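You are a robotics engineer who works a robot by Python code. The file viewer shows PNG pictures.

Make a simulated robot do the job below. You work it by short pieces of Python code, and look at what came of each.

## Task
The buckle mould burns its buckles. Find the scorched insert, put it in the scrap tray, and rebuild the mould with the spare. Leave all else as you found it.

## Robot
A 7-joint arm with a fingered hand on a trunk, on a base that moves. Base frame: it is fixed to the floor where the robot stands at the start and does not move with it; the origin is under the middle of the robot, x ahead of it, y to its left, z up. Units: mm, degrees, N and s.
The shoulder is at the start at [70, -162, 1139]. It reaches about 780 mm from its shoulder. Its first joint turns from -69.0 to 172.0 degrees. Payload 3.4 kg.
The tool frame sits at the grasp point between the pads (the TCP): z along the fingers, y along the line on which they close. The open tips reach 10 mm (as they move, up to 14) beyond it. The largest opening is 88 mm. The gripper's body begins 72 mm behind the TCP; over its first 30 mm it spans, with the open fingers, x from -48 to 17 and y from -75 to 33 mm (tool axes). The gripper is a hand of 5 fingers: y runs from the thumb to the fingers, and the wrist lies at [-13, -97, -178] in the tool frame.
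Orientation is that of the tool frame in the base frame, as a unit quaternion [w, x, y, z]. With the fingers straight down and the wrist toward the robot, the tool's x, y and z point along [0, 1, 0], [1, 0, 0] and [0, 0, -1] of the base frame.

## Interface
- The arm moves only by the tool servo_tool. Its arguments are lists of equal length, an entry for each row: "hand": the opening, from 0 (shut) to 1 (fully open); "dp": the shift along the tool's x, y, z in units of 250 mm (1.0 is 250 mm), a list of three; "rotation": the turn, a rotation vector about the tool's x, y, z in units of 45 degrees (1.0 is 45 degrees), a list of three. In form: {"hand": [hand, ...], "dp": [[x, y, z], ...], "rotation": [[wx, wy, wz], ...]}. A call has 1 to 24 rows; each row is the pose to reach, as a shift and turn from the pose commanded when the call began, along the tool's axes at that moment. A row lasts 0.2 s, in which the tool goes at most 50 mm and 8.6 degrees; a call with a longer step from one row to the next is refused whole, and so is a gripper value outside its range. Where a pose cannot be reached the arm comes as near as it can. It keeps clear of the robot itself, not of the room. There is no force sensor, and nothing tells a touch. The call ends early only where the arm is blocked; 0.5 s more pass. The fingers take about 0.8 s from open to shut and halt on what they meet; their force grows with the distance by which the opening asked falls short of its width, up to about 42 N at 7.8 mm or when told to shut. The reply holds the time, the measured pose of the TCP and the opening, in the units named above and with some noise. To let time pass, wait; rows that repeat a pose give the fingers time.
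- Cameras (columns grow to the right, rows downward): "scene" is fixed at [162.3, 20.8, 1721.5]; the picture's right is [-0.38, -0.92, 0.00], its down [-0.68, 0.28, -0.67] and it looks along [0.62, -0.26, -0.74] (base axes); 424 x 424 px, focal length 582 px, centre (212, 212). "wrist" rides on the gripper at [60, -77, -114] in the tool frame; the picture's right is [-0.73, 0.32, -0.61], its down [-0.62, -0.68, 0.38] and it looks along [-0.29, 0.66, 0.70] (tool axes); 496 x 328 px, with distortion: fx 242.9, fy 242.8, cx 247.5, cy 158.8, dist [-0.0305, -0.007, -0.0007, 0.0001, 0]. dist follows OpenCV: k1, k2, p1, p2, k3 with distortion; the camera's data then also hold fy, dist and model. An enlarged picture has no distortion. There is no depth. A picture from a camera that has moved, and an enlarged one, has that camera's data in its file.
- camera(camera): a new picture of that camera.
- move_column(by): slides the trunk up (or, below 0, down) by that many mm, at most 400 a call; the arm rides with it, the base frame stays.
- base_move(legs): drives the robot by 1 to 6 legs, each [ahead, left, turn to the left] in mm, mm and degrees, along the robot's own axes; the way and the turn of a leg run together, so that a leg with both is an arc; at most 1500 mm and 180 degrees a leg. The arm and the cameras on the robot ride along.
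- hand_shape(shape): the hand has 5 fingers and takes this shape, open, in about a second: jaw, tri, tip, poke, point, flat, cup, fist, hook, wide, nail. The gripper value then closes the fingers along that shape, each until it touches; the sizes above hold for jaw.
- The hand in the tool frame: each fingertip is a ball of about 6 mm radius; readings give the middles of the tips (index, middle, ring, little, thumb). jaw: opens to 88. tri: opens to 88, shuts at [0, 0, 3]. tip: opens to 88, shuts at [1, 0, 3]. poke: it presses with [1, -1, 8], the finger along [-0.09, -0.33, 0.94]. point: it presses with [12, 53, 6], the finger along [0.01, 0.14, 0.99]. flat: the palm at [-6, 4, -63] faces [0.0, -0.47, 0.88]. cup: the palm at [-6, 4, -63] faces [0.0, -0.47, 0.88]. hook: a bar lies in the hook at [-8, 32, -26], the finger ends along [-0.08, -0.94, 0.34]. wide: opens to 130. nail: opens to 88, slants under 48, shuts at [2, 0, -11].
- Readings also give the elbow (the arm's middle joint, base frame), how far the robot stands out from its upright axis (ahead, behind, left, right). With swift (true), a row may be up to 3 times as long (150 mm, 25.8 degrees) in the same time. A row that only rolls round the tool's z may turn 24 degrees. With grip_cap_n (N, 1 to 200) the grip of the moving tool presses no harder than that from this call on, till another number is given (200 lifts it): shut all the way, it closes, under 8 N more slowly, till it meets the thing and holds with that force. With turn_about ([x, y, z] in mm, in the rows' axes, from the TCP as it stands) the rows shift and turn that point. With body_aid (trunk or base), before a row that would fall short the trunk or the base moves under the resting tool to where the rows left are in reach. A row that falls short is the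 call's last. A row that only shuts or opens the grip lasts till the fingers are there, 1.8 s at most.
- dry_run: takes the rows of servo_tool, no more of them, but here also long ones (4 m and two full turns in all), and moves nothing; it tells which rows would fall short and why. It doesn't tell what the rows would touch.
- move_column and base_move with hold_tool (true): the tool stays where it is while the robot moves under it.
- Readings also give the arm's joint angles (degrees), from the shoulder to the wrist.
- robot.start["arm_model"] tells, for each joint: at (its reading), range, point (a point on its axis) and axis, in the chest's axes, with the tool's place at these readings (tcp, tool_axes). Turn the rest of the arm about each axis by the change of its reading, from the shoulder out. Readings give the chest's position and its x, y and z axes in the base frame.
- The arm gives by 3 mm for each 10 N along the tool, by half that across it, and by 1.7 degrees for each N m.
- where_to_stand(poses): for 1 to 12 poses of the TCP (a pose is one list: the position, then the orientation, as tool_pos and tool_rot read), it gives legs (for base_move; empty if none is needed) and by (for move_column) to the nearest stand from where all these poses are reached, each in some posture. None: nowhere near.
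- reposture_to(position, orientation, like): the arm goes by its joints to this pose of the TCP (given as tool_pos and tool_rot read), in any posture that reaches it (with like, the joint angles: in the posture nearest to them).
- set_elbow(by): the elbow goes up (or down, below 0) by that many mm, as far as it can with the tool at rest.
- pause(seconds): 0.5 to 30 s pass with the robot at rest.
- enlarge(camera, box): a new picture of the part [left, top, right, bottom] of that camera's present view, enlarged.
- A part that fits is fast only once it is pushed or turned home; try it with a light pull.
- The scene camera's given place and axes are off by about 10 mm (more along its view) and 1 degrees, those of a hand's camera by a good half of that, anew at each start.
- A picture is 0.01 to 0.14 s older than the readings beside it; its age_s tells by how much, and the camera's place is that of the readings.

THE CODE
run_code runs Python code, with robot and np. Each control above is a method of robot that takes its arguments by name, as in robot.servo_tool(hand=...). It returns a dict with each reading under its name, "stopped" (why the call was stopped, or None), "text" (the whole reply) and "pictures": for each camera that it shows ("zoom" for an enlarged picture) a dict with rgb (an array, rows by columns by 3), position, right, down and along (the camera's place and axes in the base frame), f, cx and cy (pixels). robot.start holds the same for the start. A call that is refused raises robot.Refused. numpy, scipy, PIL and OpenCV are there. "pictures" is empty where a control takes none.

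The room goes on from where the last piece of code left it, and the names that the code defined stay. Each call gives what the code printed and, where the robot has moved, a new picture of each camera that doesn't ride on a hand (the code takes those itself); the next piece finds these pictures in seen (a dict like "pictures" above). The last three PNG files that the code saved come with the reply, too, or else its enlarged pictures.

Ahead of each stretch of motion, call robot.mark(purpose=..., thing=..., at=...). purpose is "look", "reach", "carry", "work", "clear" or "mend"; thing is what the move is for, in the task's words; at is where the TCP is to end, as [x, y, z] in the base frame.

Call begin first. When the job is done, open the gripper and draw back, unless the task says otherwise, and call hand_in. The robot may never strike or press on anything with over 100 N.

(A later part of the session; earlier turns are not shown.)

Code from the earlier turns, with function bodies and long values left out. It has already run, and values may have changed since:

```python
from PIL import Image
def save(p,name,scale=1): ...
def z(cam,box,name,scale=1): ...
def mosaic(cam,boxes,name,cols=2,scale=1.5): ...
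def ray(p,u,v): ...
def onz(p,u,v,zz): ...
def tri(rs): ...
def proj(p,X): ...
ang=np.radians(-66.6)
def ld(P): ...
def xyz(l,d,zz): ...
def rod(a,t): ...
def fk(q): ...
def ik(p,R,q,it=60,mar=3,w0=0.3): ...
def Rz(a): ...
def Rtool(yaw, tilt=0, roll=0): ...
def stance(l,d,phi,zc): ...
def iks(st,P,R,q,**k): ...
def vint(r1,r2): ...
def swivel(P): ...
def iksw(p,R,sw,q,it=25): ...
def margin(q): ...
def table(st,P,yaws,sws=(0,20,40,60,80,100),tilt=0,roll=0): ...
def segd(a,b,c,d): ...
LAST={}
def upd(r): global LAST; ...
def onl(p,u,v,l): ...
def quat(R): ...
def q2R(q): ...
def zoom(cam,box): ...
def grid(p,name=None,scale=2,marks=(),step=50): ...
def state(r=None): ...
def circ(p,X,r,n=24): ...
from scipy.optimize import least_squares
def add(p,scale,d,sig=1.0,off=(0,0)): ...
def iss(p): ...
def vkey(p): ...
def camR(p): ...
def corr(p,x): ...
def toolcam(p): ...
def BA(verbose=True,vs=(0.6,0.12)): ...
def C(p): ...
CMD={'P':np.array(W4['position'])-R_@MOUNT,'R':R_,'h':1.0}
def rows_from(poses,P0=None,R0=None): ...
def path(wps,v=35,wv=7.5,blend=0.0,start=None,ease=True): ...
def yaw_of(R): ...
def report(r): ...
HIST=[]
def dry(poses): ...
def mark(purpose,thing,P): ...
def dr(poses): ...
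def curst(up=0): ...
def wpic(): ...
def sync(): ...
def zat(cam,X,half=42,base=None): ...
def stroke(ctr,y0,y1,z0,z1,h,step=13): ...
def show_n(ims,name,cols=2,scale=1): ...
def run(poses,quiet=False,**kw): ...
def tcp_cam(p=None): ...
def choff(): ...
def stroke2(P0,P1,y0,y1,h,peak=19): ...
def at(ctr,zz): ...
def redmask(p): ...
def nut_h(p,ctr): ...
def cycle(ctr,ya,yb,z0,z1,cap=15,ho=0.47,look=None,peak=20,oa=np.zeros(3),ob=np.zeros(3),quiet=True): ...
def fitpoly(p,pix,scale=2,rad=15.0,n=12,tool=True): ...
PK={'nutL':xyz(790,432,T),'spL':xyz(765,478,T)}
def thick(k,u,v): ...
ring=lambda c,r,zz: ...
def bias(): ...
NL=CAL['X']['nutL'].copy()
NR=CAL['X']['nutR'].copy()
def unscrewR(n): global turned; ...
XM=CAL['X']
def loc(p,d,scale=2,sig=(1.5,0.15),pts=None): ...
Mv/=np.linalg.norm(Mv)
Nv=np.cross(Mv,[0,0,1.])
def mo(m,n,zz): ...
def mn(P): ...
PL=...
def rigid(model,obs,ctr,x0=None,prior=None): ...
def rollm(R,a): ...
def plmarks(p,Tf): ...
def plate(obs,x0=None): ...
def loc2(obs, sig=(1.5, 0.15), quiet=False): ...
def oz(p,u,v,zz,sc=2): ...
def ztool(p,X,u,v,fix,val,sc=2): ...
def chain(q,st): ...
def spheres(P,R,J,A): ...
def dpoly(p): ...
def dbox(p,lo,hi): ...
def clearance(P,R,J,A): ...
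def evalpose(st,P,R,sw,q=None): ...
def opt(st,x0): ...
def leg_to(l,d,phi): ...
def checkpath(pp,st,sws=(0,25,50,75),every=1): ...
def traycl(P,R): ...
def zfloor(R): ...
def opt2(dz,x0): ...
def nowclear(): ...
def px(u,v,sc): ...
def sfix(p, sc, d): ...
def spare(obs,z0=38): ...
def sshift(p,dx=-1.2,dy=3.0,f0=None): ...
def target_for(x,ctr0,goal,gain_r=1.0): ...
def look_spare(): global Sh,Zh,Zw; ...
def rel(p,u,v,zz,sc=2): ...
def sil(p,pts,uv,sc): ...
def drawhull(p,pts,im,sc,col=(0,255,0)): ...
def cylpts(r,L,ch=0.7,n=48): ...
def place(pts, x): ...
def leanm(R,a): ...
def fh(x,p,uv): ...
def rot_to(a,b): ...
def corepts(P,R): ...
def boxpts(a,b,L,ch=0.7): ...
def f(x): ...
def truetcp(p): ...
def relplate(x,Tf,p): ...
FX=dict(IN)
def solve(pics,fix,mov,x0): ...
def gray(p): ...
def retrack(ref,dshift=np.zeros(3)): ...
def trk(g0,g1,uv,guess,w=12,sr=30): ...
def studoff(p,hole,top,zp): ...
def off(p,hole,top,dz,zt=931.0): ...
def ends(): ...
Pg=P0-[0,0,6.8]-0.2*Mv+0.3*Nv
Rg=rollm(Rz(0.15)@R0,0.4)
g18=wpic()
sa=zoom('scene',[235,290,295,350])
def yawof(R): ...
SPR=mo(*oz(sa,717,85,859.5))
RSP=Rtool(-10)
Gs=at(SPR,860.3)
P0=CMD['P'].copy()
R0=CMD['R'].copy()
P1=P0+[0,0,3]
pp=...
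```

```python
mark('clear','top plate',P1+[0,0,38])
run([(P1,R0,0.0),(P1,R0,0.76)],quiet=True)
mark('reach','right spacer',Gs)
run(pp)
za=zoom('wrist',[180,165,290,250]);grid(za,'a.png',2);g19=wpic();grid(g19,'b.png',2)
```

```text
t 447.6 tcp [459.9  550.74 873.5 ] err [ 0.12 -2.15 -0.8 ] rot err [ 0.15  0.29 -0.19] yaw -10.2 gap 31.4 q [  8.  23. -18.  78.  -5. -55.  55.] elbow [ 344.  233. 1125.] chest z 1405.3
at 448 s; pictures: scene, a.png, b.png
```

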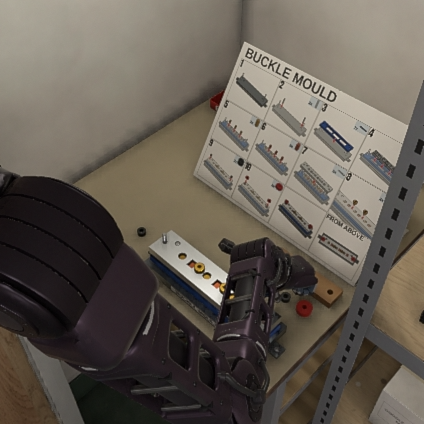

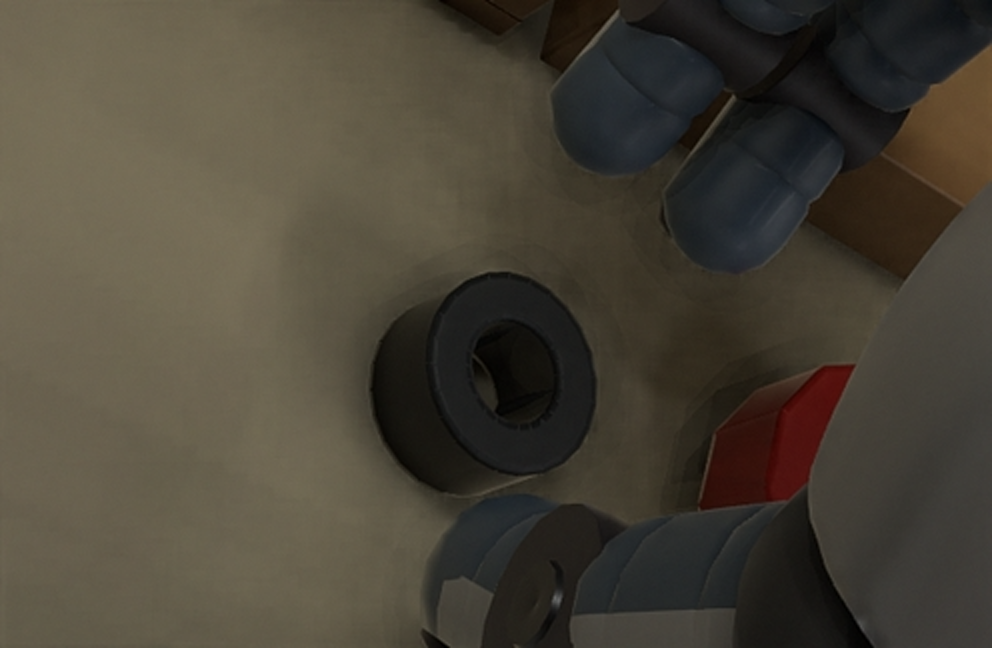

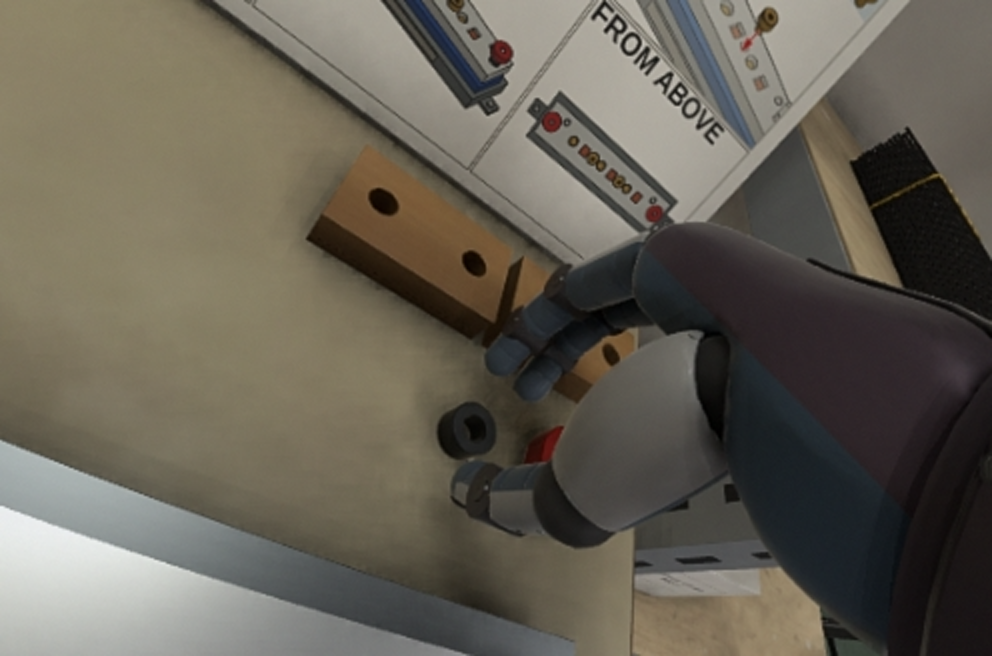

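```python
SB_=[180,165,290,250]
Pt,Rt=truetcp(za);X=onz(C(za),*px(514,373,2),859.5);e=Rt.T@(X-Pt);print('spacer in tool',e,'tcp',ld(Pt))
assert np.linalg.norm(e[:2])<4
G=at(CMD['P']+CMD['R']@np.array([e[0],e[1]-0.8,0]),860.6)
mark('reach','right spacer',G)
run(path([(G,RSP,0.33)],v=6)+[(G,RSP,0.0)],grip_cap_n=9)
zb=zoom('wrist',SB_);print(LAST['fingertips'])
assert 5<LAST['finger_gap']<19
RR=Rtool(0);Pa=at(NR,947.5)-RR@np.array([0,0.8,0])
mark('carry','right spacer',Pa)
run(path([(G+[0,0,45],RSP,0,25),(at(G+0.3*(Pa-G),958),Rtool(-6),0),(at(G+0.9*(Pa-G),958),RR,0),(Pa+[0,0,5],RR,0,15),(Pa,RR,0,4)],v=32,blend=0.4))
za=zoom('wrist',SB_);g20=wpic();sa=zoom('scene',[250,295,280,325])
grid(za,'a.png',2);grid(g20,'b.png',2);grid(sa,'c.png',2)
```

```text
spacer in tool [ 1.67 -0.63 12.75] tcp [459.27 552.01 872.23]
t 450.1 tcp [463.67 548.56 860.7 ] err [ 2.01 -3.21  0.1 ] rot err [ 0.15  0.29 -0.19] yaw -10.2 gap 11.6 q [  8.  22. -18.  75.  -6. -52.  55.] elbow [ 344.  233. 1122.] chest z 1405.3
[[7.1, 9.6, 3.3], [-6.5, 10.9, 3.9], [-21.6, -6.4, -48.0], [-30.8, -5.9, -53.8], [1.1, -12.5, 2.1]]
t 452.5 tcp [436.13 457.87 947.6 ] err [ 0.16 -1.8   0.1 ] rot err [ 0.22  0.05 -0.08] yaw -0.1 gap 11.7 q [-12.  35. -14. 114.   2. -65.  51.] elbow [ 251.  167. 1152.] chest z 1406.7
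at 452 s; pictures: scene, a.png, b.png, c.png
```

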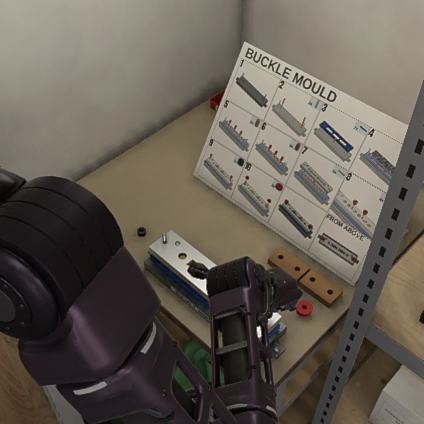

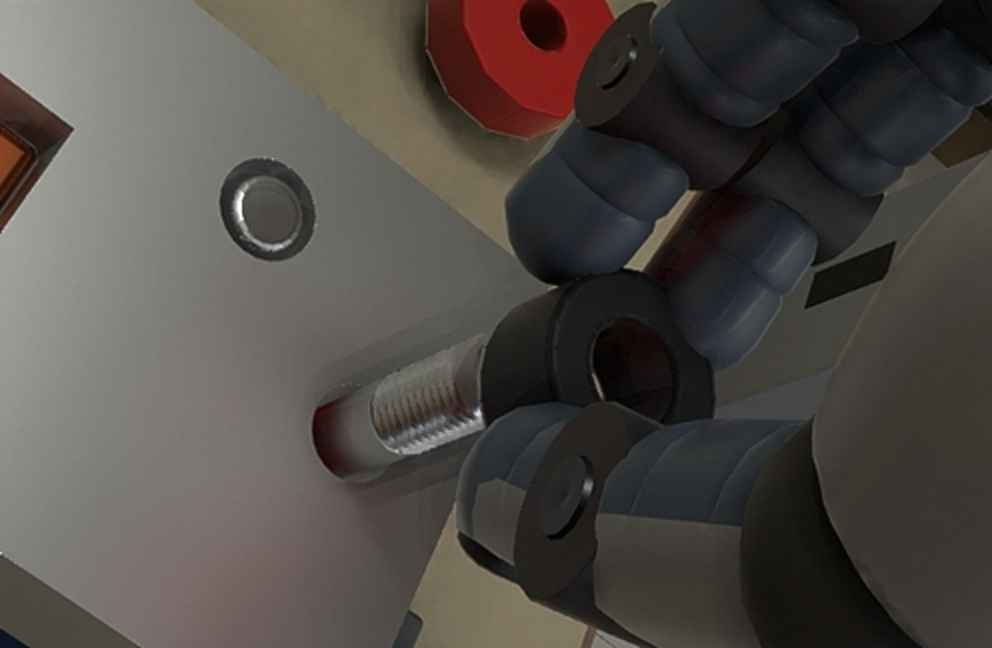

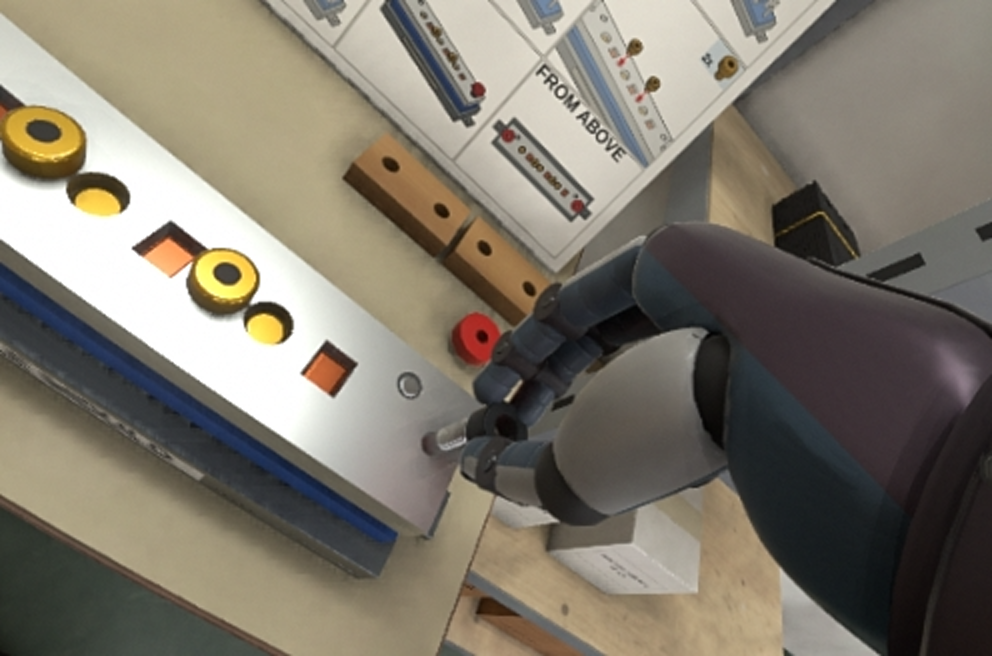

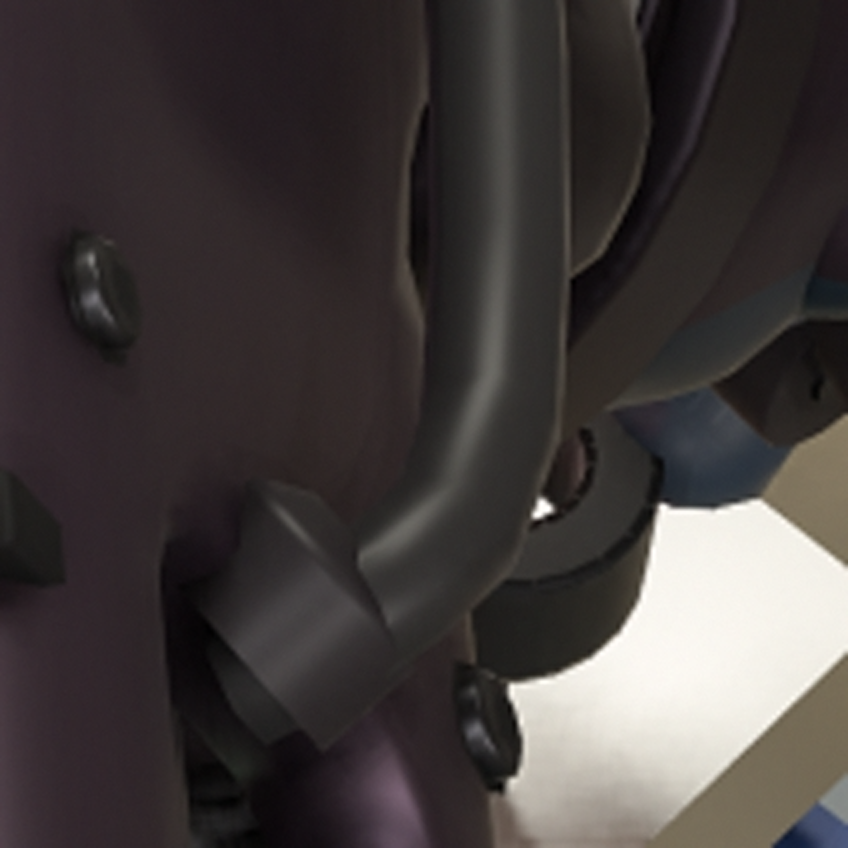

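```python
PS={k:v+0.7*Mv for k,v in PL.items()}
Pt,Rt=loc2([(za,2,[(PS['dowR'],267,209),(PS['s3BR'],73,129)]),(g20,2,[(PS[k],*uv) for k,uv in {'bu1':(41,132),'bu2':(227,274),'s3FL':(302,372),'s3BL':(327,340),'s3BR':(357,363),'s3FR':(334,398),'plFR':(430,535),'s2FL':(132,249),'s2BL':(168,220),'rh2':(98,194),'rh3':(268,323)}.items()])])
st_uv=[(372,382),(440,353),(478,335),(400,456),(450,439),(483,426)]
s=least_squares(lambda x:np.r_[sil(C(za),place(cylpts(x[2],30,0),[x[0],x[1],903,0,0,0]),st_uv,2),(x[:2]-[-121.1,0])*1.0],[-121.1,0,4.2]);print('stud',s.x,s.fun.round(1))
sa['cx']+=-1.6;sa['cy']+=5.7
w_=[(625,268),(660,283),(700,335),(714,375),(716,410),(590,275),(550,288),(510,310),(488,340),(481,380),(484,420)]
top_=[(565,295),(551,335),(550,375),(558,403)];hole_=[(625,317),(597,335),(589,365),(598,400),(660,335),(678,375),(672,412)]
s_=[(661,460),(658,510),(645,590),(625,635),(580,665),(520,682),(645,440),(610,412)]
def ring(r,z,n=48): a=np.linspace(0,2*np.pi,n,endpoint=False);return np.c_[r*np.cos(a),r*np.sin(a),z+0*a]
def f(x,ws=1.0):
    X=np.r_[x[:5],0];b=place(cylpts(x[5],x[6],0.4),X)
    return np.r_[sil(C(za),b,w_,2),sil(C(za),place(ring(x[5]-0.2,x[6]-0.2),X),top_,2),sil(C(za),place(ring(x[7],x[6]),X),hole_,2),ws*sil(C(sa),b,s_,2),(x[5:7]-[9,11])*[5,3]]
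s=least_squares(f,[-121,0,936,0,0,9,11,5]);print(s.x,s.cost,s.fun.round(1));xs=s.x.copy()
print('bottom in tool',Rt.T@(mo(*xs[:3])-Pt))
ia=grid(za,None,2);drawhull(C(za),place(cylpts(xs[5],xs[6],0.4),np.r_[xs[:5],0]),ia,2);drawhull(C(za),place(cylpts(4.2,24.1,1.2),[-121.1,0,906.7,0,0,0]),ia,2,(255,0,255));Image.fromarray(ia).save('a.png')
```

```text
loc: shift [0.04 0.88 0.49] rot [ 0.04  0.05 -0.02] res 1.2 tcp(mn) [-121.94   -0.83  947.93] bias(mn) [-0.85 -0.03  0.43] rot err [ 0.05 -0.   -0.03]
stud [-120.92    0.14    3.77] [ 0.3 -0.4  0.1 -0.7  0.4  0.2  0.2  0.1]
[-124.88   -1.88  936.64    1.07    0.78    8.83   10.43    4.71] 131.36718128044188 [  2.5   2.2   0.6   1.2   1.5   0.7   3.    2.    0.7  -1.2  -0.9   1.5
  -0.6  -0.9  -1.6   1.   -0.2  -0.4  -0.7   0.6   0.1  -0.5   2.9   3.2
   1.8   2.8  -0.5  -1.9  -3.4 -13.2  -0.8  -1.7]
bottom in tool [-2.93 -1.07 11.29]
at 452 s; pictures: a.png
```

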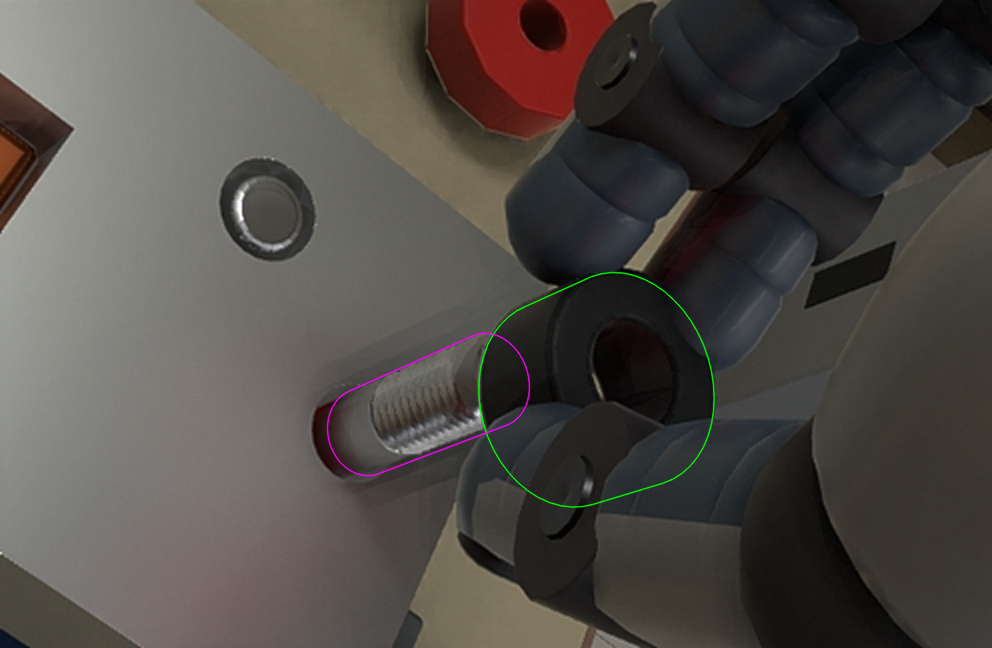

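```python
s_=[(661,460),(658,510),(645,590),(625,635),(580,665),(520,682)]
s=least_squares(f,[-121,0,936,0,0,9,11,5]);print(s.x,s.cost,s.fun.round(1));xs=s.x.copy()
bT=Rt.T@(mo(*xs[:3])-Pt);print('bottom in tool',bT)
ia=grid(za,None,2);drawhull(C(za),place(cylpts(xs[5],xs[6],0.4),np.r_[xs[:5],0]),ia,2);Image.fromarray(ia).save('a.png')
ib=grid(sa,None,2);drawhull(C(sa),place(cylpts(xs[5],xs[6],0.4),np.r_[xs[:5],0]),ib,2);drawhull(C(sa),place(ring(xs[7],xs[6]),np.r_[xs[:5],0]),ib,2);Image.fromarray(ib).save('c.png')
```

```text
[-124.86   -1.32  936.49    1.93    0.26    8.88   10.48    4.66] 7.951953906481718 [ 0.3 -0.1 -1.   0.2  1.1 -0.7  1.1  0.1 -0.  -0.9 -0.   1.1 -0.4 -0.3
 -0.9 -0.3 -0.   0.5  0.8 -0.9 -0.4  0.3 -0.3  0.2 -0.7  1.6 -0.6 -0.7
 -0.6 -1.6]
bottom in tool [-2.91 -0.51 11.44]
at 452 s; pictures: a.png, c.png
```

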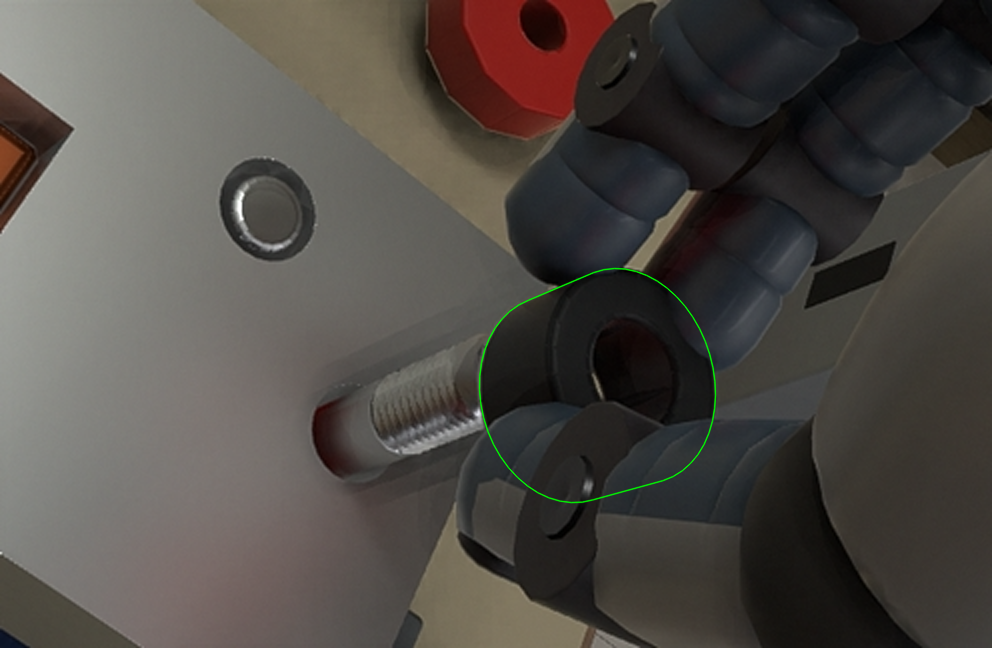

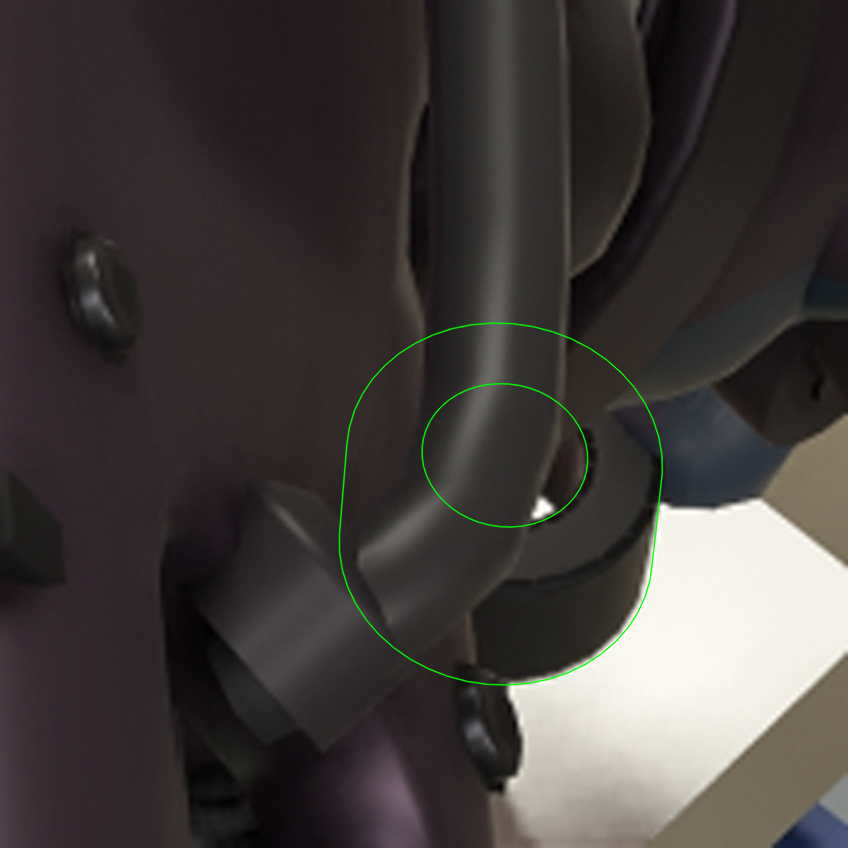

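```python
P0=CMD['P'].copy();P1=P0+3.85*Mv+1.6*Nv-[0,0,3.6]
mark('carry','right spacer',P1)
run(path([(P1+[0,0,1.5],RR,0),(P1,RR,0,1.5)],v=3))
za=zoom('wrist',SB_);g20=wpic();sa=zoom('scene',[250,295,280,325]);print(LAST['fingertips'])
grid(za,'a.png',2);grid(g20,'b.png',2);grid(sa,'c.png',2)
```

```text
t 453.9 tcp [440.82 460.88 944.3 ] err [ 1.03 -0.44  0.4 ] rot err [ 0.22  0.05 -0.08] yaw -0.1 gap 10.5 q [-12.  35. -14. 112.   1. -65.  51.] elbow [ 255.  167. 1147.] chest z 1406.7
[[7.3, 8.8, 3.2], [-7.6, 11.1, 3.2], [-20.8, -4.0, -55.1], [-30.4, -5.9, -59.1], [-1.5, -13.4, 2.3]]
at 454 s; pictures: scene, a.png, b.png, c.png
```

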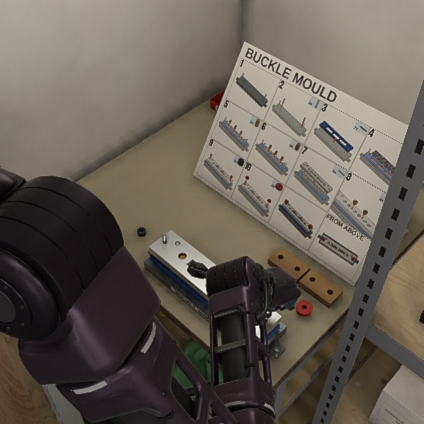

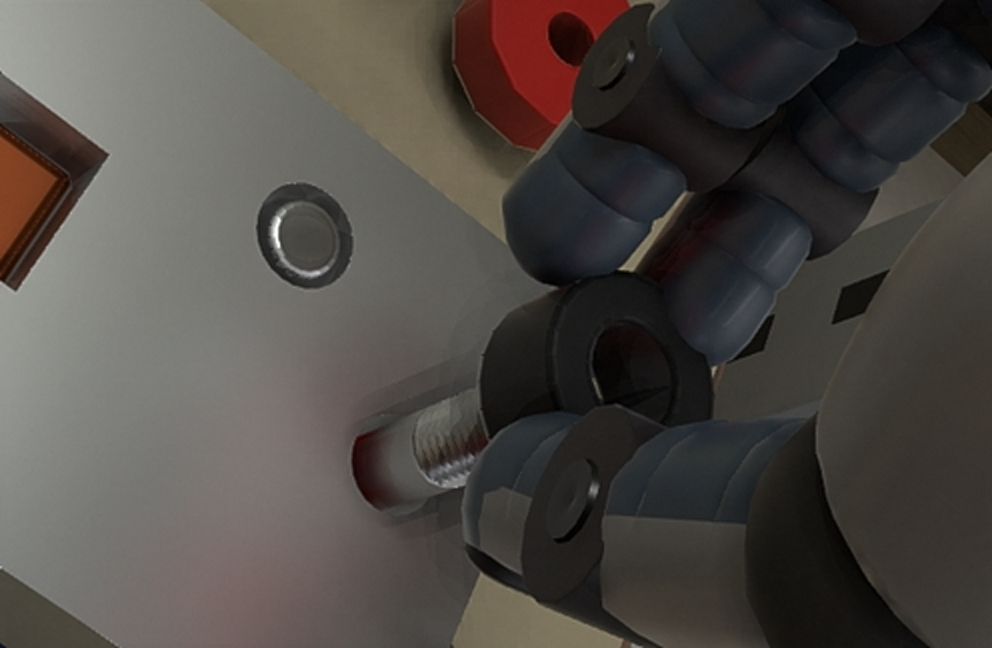

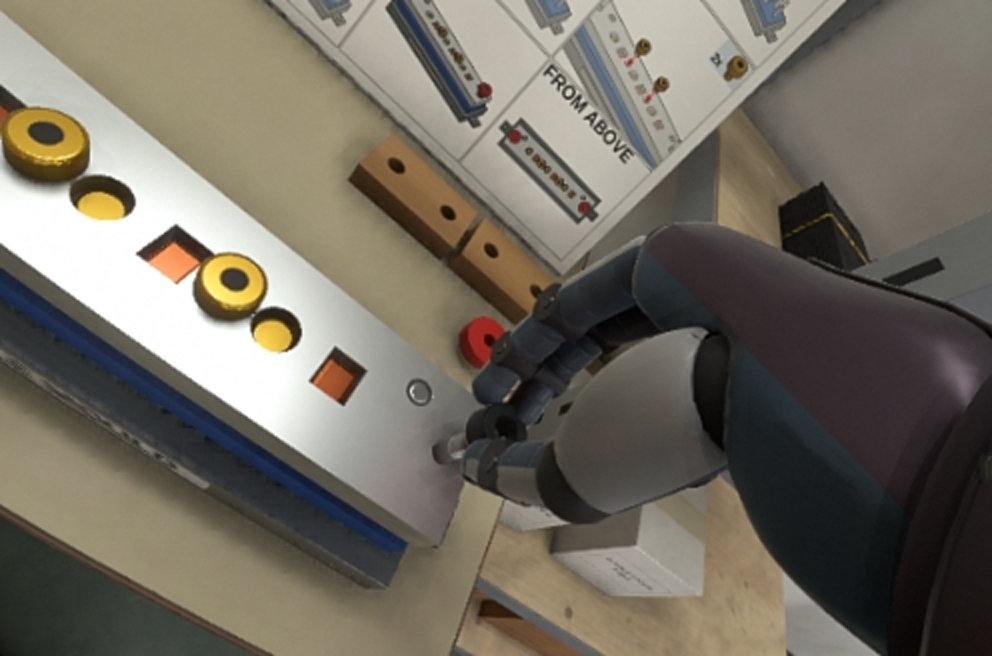

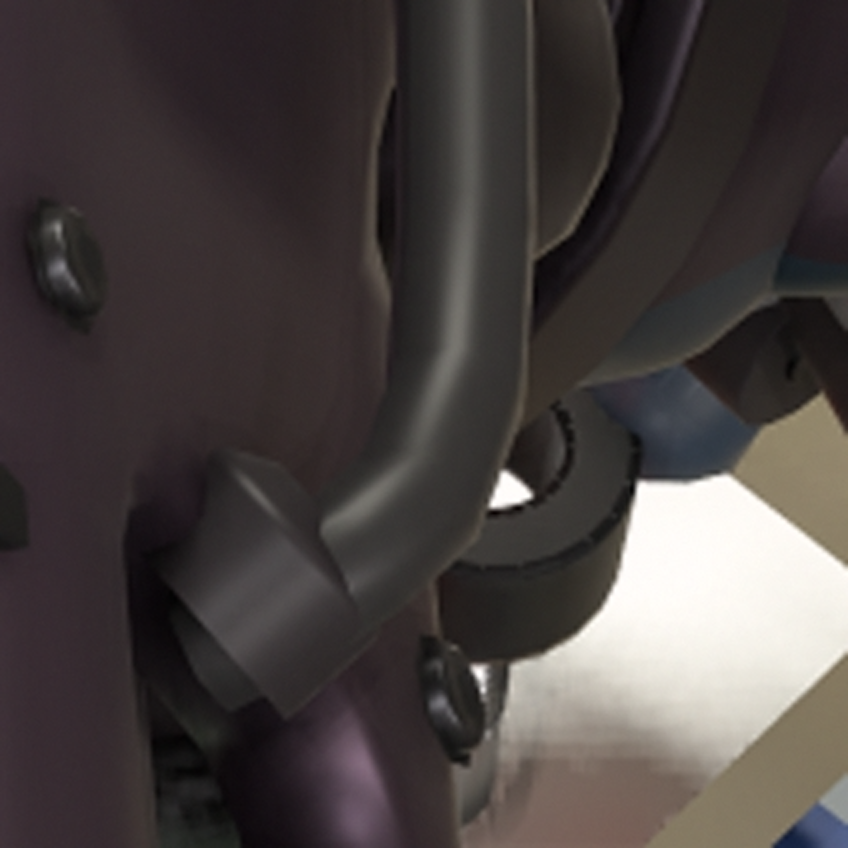

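```python
Pt,Rt=loc2([(za,2,[(PS['dowR'],305,236),(PS['s3BR'],109,154),(PS['s3FR'],17,291)]),(g20,2,[(PS[k],*uv) for k,uv in {'bu1':(43,133),'bu2':(234,279),'s3FL':(310,380),'s3BL':(335,346),'s3BR':(367,371),'s3FR':(344,405),'plFR':(440,545),'s2FL':(136,253),'s2BL':(175,225),'rh2':(102,198),'rh3':(276,330)}.items()])])
sa['cx']+=-1.6;sa['cy']+=5.7
w_=[(620,270),(657,285),(697,337),(710,375),(713,410),(588,277),(550,290),(510,312),(487,342),(479,380),(484,425)]
top_=[(563,297),(550,337),(549,377),(556,405)];hole_=[(623,319),(596,338),(588,367),(597,402),(657,337),(675,377),(670,414)]
s_=[(641,440),(635,495),(621,570),(600,612),(555,645),(495,661)]
s=least_squares(f,[-121,0,933,0,0,9,11,5]);print(s.x,s.cost,s.fun.round(1));xs=s.x.copy()
bT=Rt.T@(mo(*xs[:3])-Pt);print('bottom in tool',bT)
ia=grid(za,None,2);drawhull(C(za),place(cylpts(xs[5],xs[6],0.4),np.r_[xs[:5],0]),ia,2);drawhull(C(za),place(cylpts(4.0,24.1,1.2),[-121.0,0.15,906.7,0,0,0]),ia,2,(255,0,255));Image.fromarray(ia).save('a.png')
```

```text
loc: shift [-0.21  1.01 -1.26] rot [-0.    0.05  0.01] res 0.9 tcp(mn) [-118.42    1.51  943.66] bias(mn) [-1.18  0.71 -0.24] rot err [-0.02 -0.09 -0.  ]
[-121.4     1.1   931.96    1.49   -0.67    8.91   10.13    4.65] 10.478180970517121 [ 0.  -0.3 -0.9  0.   1.1 -0.9  0.3 -0.8  0.   0.   0.6  1.3 -0.3 -0.1
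 -0.2 -0.3 -0.4  0.5  0.9 -1.  -0.5  0.7  1.3  0.6 -0.3  0.3 -0.9 -1.4
 -0.5 -2.6]
bottom in tool [-2.95 -0.45 11.71]
at 454 s; pictures: a.png
```

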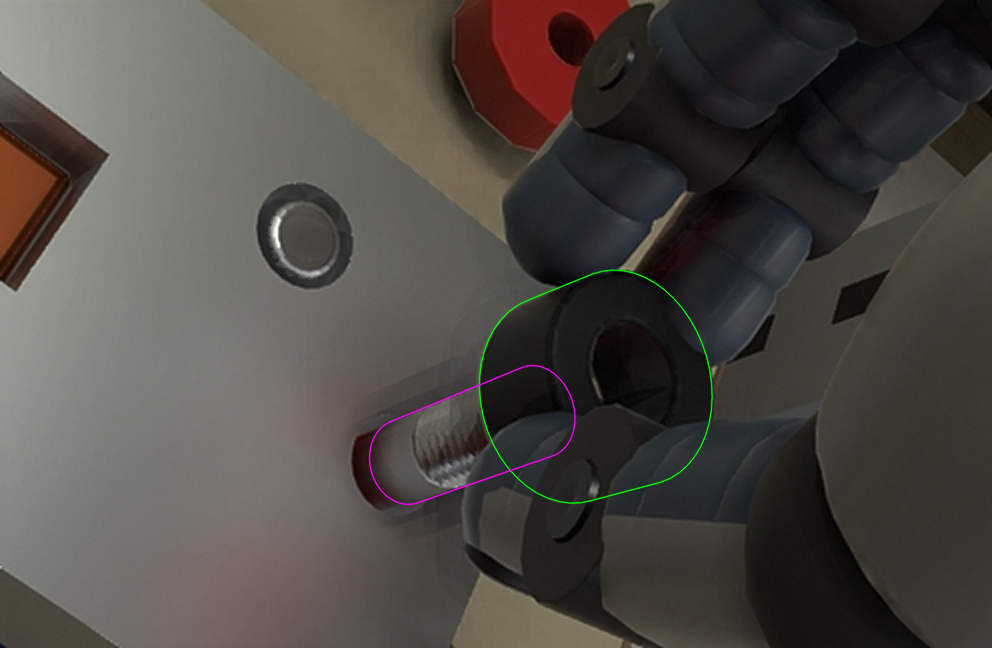

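```python
P0=CMD['P'].copy();P1=P0+0.45*Mv-0.7*Nv
mark('carry','right spacer',P1-[0,0,25])
run(path([(P1-[0,0,0.5],RR,0,1),(P1-[0,0,4],RR,0,2),(P1-[0,0,13],RR,0,4),(P1-[0,0,19],RR,0,2.5)]))
za=zoom('wrist',SB_);grid(za,'a.png',2);print(LAST['fingertips'])
```

```text
t 456.3 tcp [439.75 459.32 926.6 ] err [-0.5 -1.3  1.7] rot err [ 0.22  0.05 -0.08] yaw -0.1 gap 12.0 q [-12.  33. -15. 109.  -0. -62.  51.] elbow [ 260.  162. 1140.] chest z 1406.7
[[7.3, 8.8, 3.2], [-7.6, 10.1, 2.6], [-21.1, -4.0, -53.7], [-31.6, -5.6, -58.4], [0.3, -12.7, 2.3]]
at 456 s; pictures: scene, a.png
```

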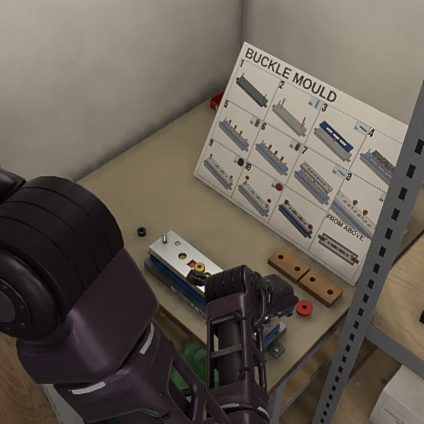

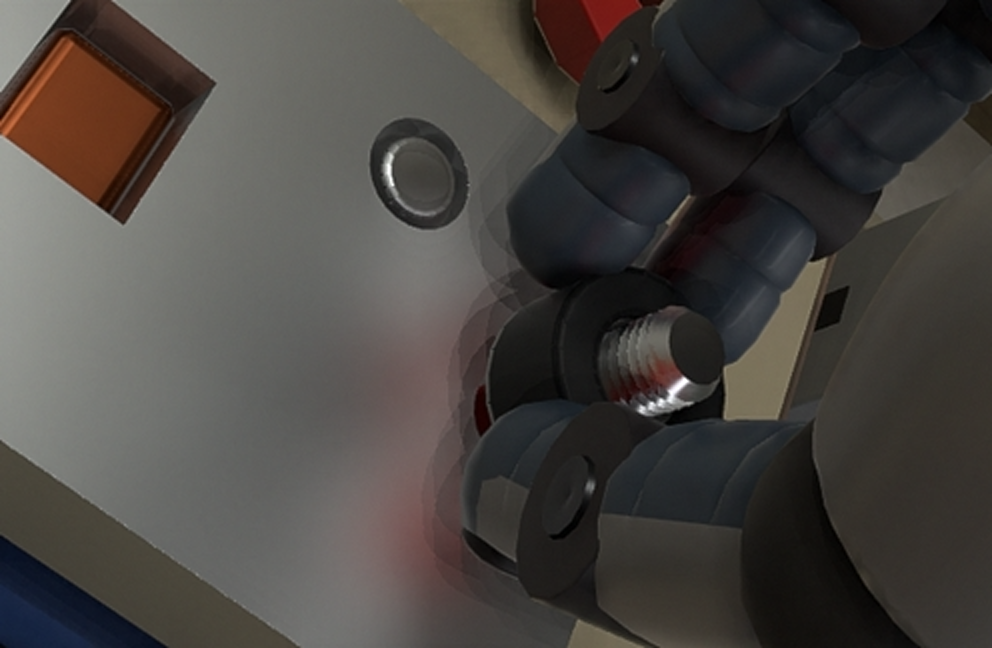

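```python
g21=wpic();zb=zoom('wrist',[232,192,276,221]);grid(zb,'c.png',2);grid(g21,'b.png',2)
```

```text
at 456 s; pictures: c.png, b.png
```

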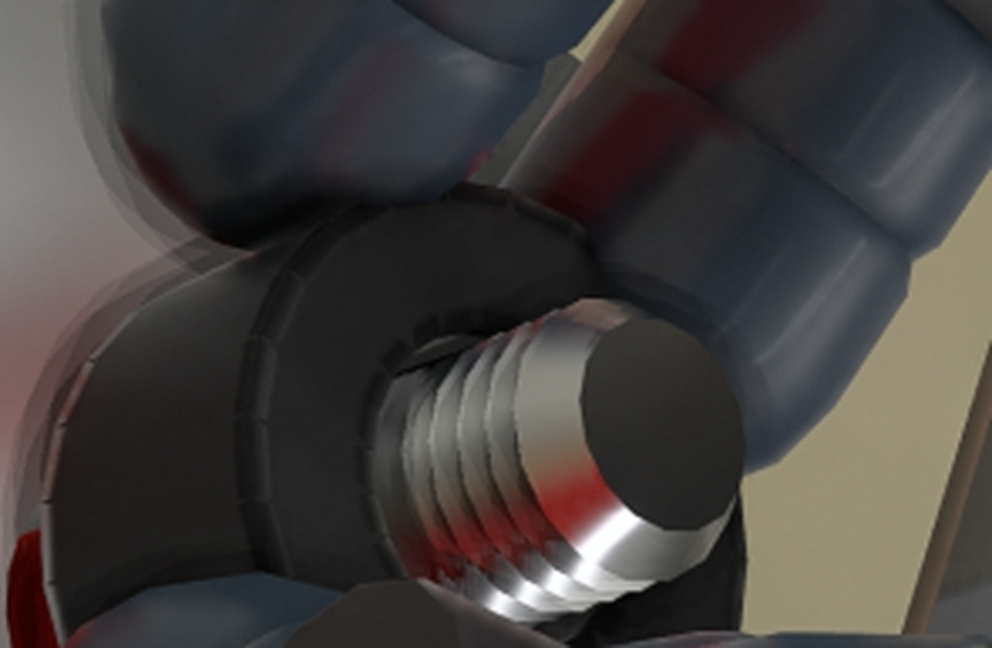

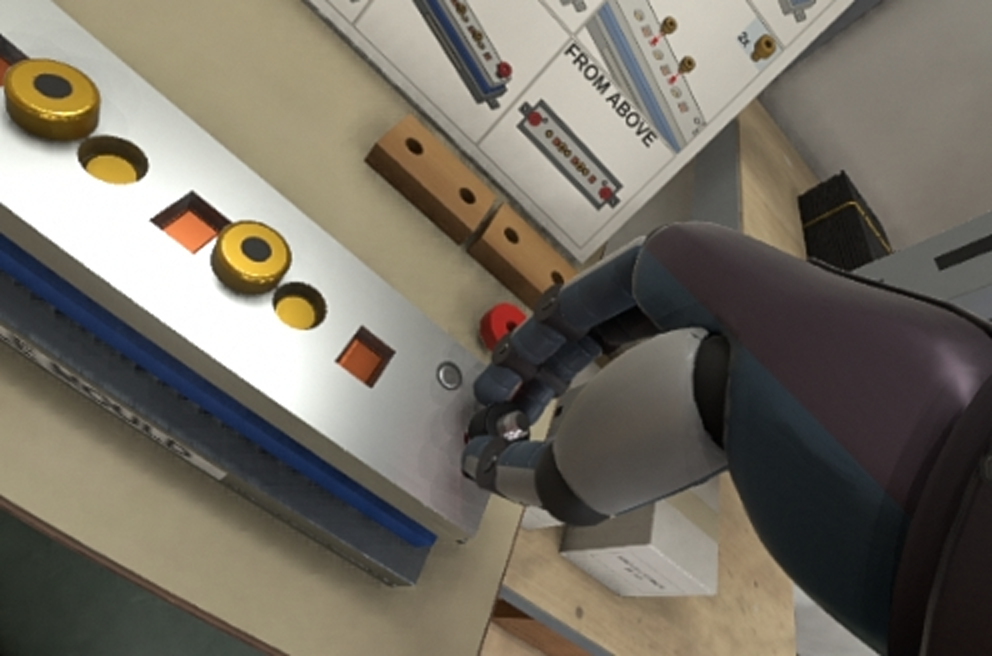

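```python
Pt,Rt=loc2([(za,2,[(PS['dowR'],419,173),(PS['s3BR'],216,83),(PS['s3FR'],123,224)]),(zb,2,[]),(g21,2,[(PS[k],*uv) for k,uv in {'bu1':(55,85),'bu2':(256,250),'s3FL':(335,361),'s3BL':(362,326),'s3BR':(396,351),'s3FR':(371,388),'plFR':(468,541),'s2FL':(150,221),'s2BL':(192,191),'rh2':(113,160),'rh3':(300,306)}.items()])])
w_=[(465,182),(520,197),(580,230),(742,490),(747,560),(744,628),(255,252),(135,312),(85,370),(55,440),(45,520),(60,630)]
top_=[(330,220),(275,285),(250,360),(248,440),(262,540)];hole_=[(440,322),(400,350),(372,400),(366,460),(380,530),(410,578)]
def f(x):
    X=np.r_[x[:5],0];b=place(cylpts(8.9,10.4,0.4),X)
    return np.r_[sil(C(zb),b,w_,2),sil(C(zb),place(ring(8.7,10.2),X),top_,2),sil(C(zb),place(ring(x[5],10.4),X),hole_,2),(x[2]-z0)*wz,(x[5]-4.8)*10]/2
for z0,wz in((914,0.01),(913,30),(914,30),(915,30),(916,30)):
    s=least_squares(f,[-121,0,914,0,0,4.8]);print(s.x,round(s.cost,1))
for zt in(930.5,931,931.5): print(oz(zb,663,424,zt))
print(mn(Pt+Rt@bT))
```

```text
loc: shift [1.18 0.72 1.18] rot [ 0.09 -0.02 -0.16] res 3.1 tcp(mn) [-117.35    0.05  925.82] bias(mn) [-0.56 -0.05  0.92] rot err [ 0.06 -0.12  0.15]
[-120.2    -1.53  916.54   -0.7     2.61    4.79] 2.7
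[-122.03    1.18  913.05    0.92    2.98    4.71] 23.8
[-121.51    0.42  914.04    0.47    2.9     4.73] 13.6
[-121.     -0.35  915.02    0.04    2.78    4.76] 6.7
[-120.48   -1.11  916.01   -0.42    2.67    4.78] 3.2
[-121.67    0.89  930.5 ]
[-121.36    0.52  931.  ]
[-121.06    0.15  931.5 ]
[-120.33   -0.37  914.12]
at 456 s; pictures: none, as the robot has not moved
```

```python
P0=CMD['P'].copy();P1=P0+0.75*Nv-0.2*Mv
mark('carry','right spacer',P1-[0,0,6])
run([(P0+0.45*Nv-0.1*Mv+[0,0,0.4],RR,0),(P1+[0,0,0.2],RR,0),(P1-[0,0,1.0],RR,0),(P1-[0,0,2.5],RR,0)])
za=zoom('wrist',SB_);grid(za,'a.png',2);print(LAST['fingertips'])
```

```text
t 457.3 tcp [441.02 459.66 923.  ] err [ 0.98 -1.72  0.6 ] rot err [ 0.25 -0.07 -0.08] yaw -0.1 gap 10.8 q [-11.  33. -15. 108.  -0. -61.  51.] elbow [ 265.  161. 1140.] chest z 1406.6
[[7.3, 8.4, 1.7], [-7.3, 10.9, 2.1], [-21.0, -3.4, -54.4], [-31.0, -5.8, -58.8], [-0.6, -14.1, 3.0]]
at 457 s; pictures: scene, a.png
```

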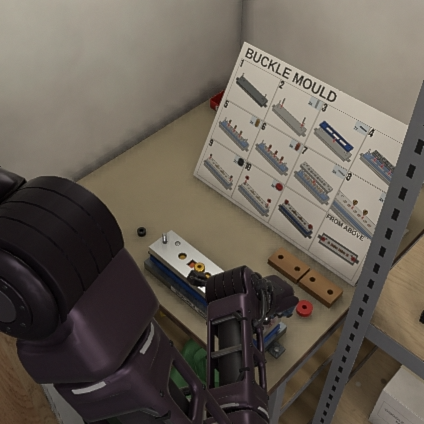

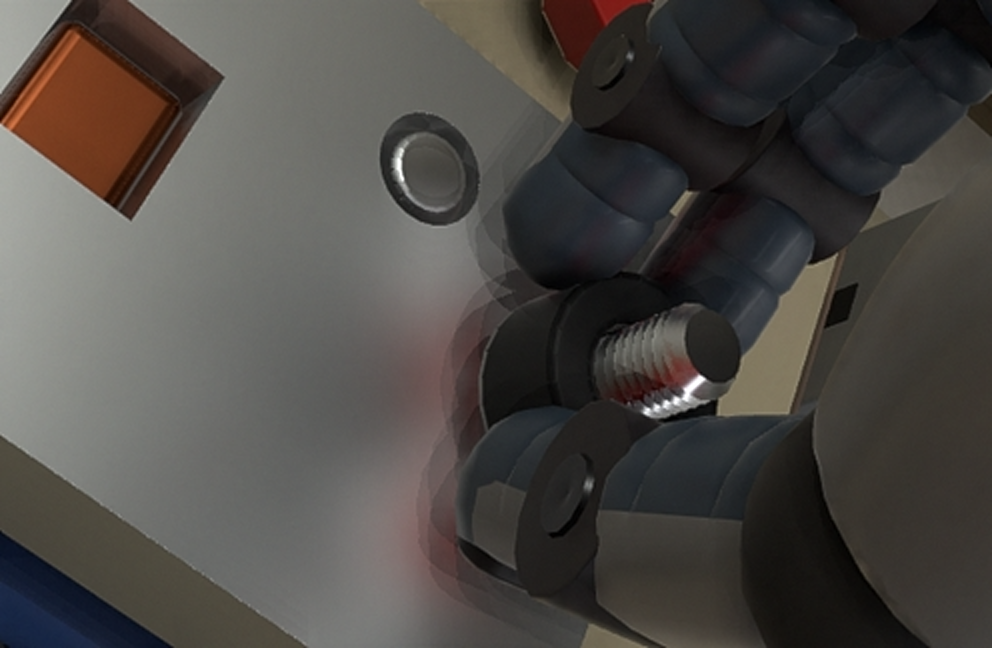

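```python
P1=CMD['P']-[0,0,4.9]
mark('carry','right spacer',P1)
run(path([(P1,RR,0)],v=2.5),quiet=True)
mark('clear','right spacer',P1+[0,0,35])
run([(P1,RR,0.36)])
za=zoom('wrist',SB_);grid(za,'a.png',2)
sa=zoom('scene',[125,205,185,265]);grid(sa,'c.png',2)
```

```text
t 459.8 tcp [440.68 458.42 918.3 ] err [ 0.64 -2.95  0.8 ] rot err [ 0.22  0.05 -0.08] yaw -0.1 gap 30.7 q [-11.  32. -15. 107.  -1. -60.  51.] elbow [ 262.  163. 1140.] chest z 1406.7
at 460 s; pictures: scene, a.png, c.png
```

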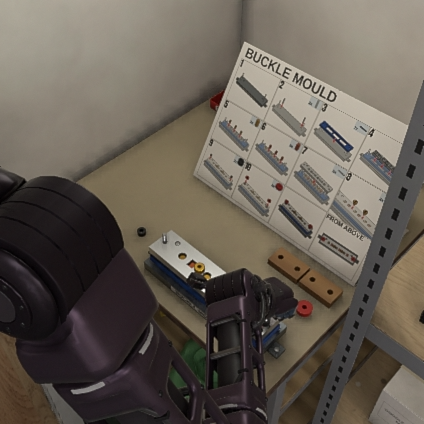

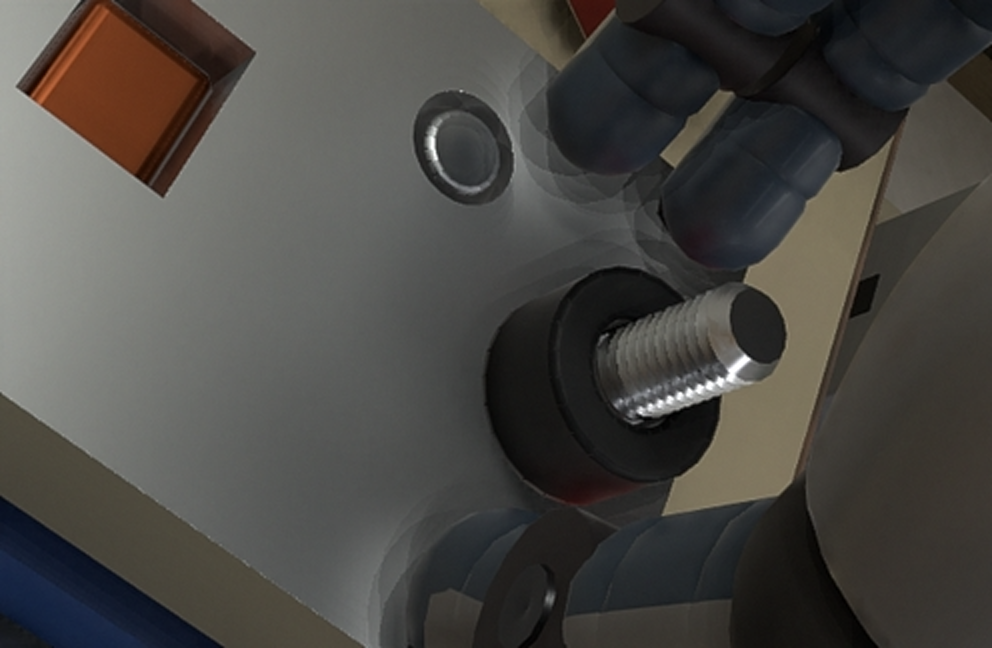

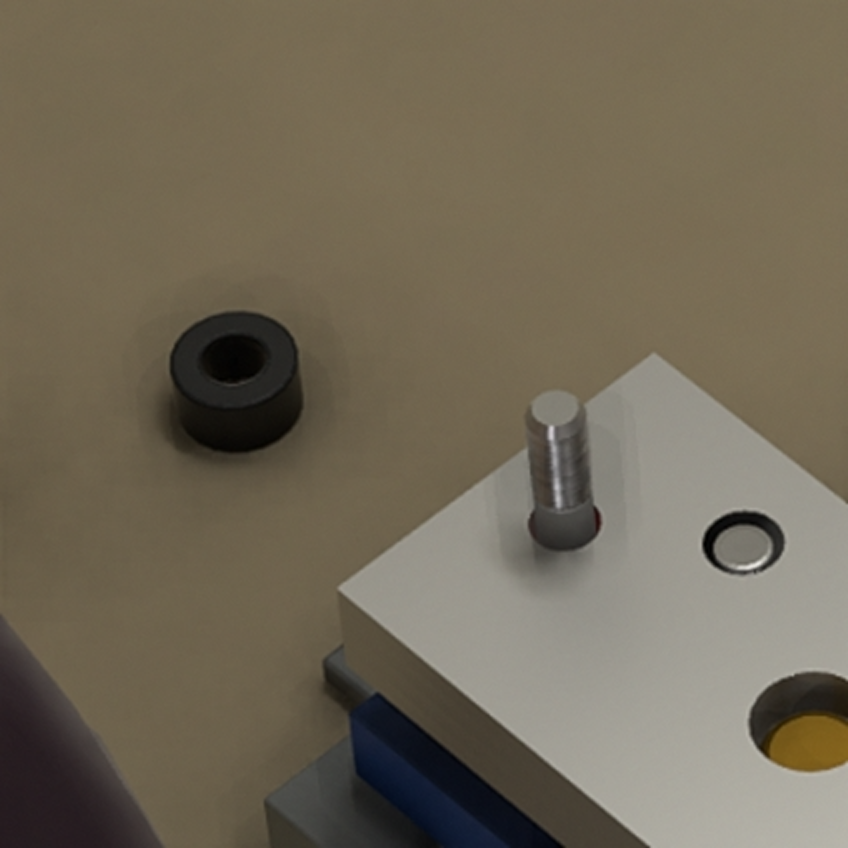

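```python
XM['studL']=at(XM['studL'],931.4);XM['studR']=at(XM['studR'],931.4)
sfix(sa,2,[(FX['blFL'],351,713),(FX['baFL'],266,801),(PS['plFL'],338,589),(PS['plBL'],655,352),(XM['studL'],555,410)])
SL_off=(sa['cx']-212+0.5,sa['cy']-212+0.5)
SPL=mo(*oz(sa,234,359,859.0));print(ld(SPL),ld(PK['spL']),'stud',oz(sa,555,410,931.4))
RSL=Rtool(45);Gs=at(SPL,860.3);P0=CMD['P'].copy()
Pm=at(NL,955)+20*Nv
pp=path([(P0+[0,0,30],RR,0.36,18),(at(P0+0.15*(Pm-P0),957),Rtool(5),0.36),(Pm,Rtool(35),0.36),(Gs+[0,0,70],RSL,0.36),(Gs+[0,0,30],RSL,0.36),(Gs+[0,0,13],RSL,0.36,12)],v=42,blend=0.6)
print(len(pp),dr(pp));checkpath(pp,curst(),sws=(25,50),every=2)
print(dr(pp+[(Gs,RSL,0.33)]))
```

```text
scene fix [-0.08  0.58] res 2.16
[763.78 477.37 859.  ] [764.1  477.03 859.5 ] stud [120.63  -0.56 931.4 ]
14 every row is in reach
 sw 25 (np.float64(2.0), ('hand', 'mould'), 0) joint margin 13
 sw 50 (np.float64(2.0), ('hand', 'mould'), 0) joint margin 14
every row is in reach
at 460 s; pictures: scene
```

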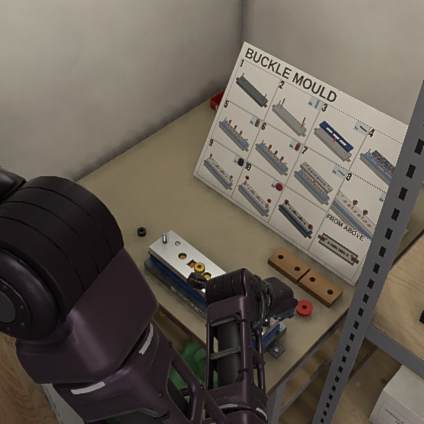

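```python
mark('reach','left spacer',Gs)
run(pp)
za=zoom('wrist',SB_);grid(za,'a.png',2);g22=wpic();grid(g22,'b.png',2)
```

```text
t 463.8 tcp [765.2  475.72 873.6 ] err [ 1.42 -1.65  0.3 ] rot err [ 0.16  0.2  -0.  ] yaw 45.0 gap 30.7 q [ 26.   3. -46.  59.  10. -41.  19.] elbow [ 482.  272. 1136.] chest z 1405.4
at 464 s; pictures: scene, a.png, b.png
```

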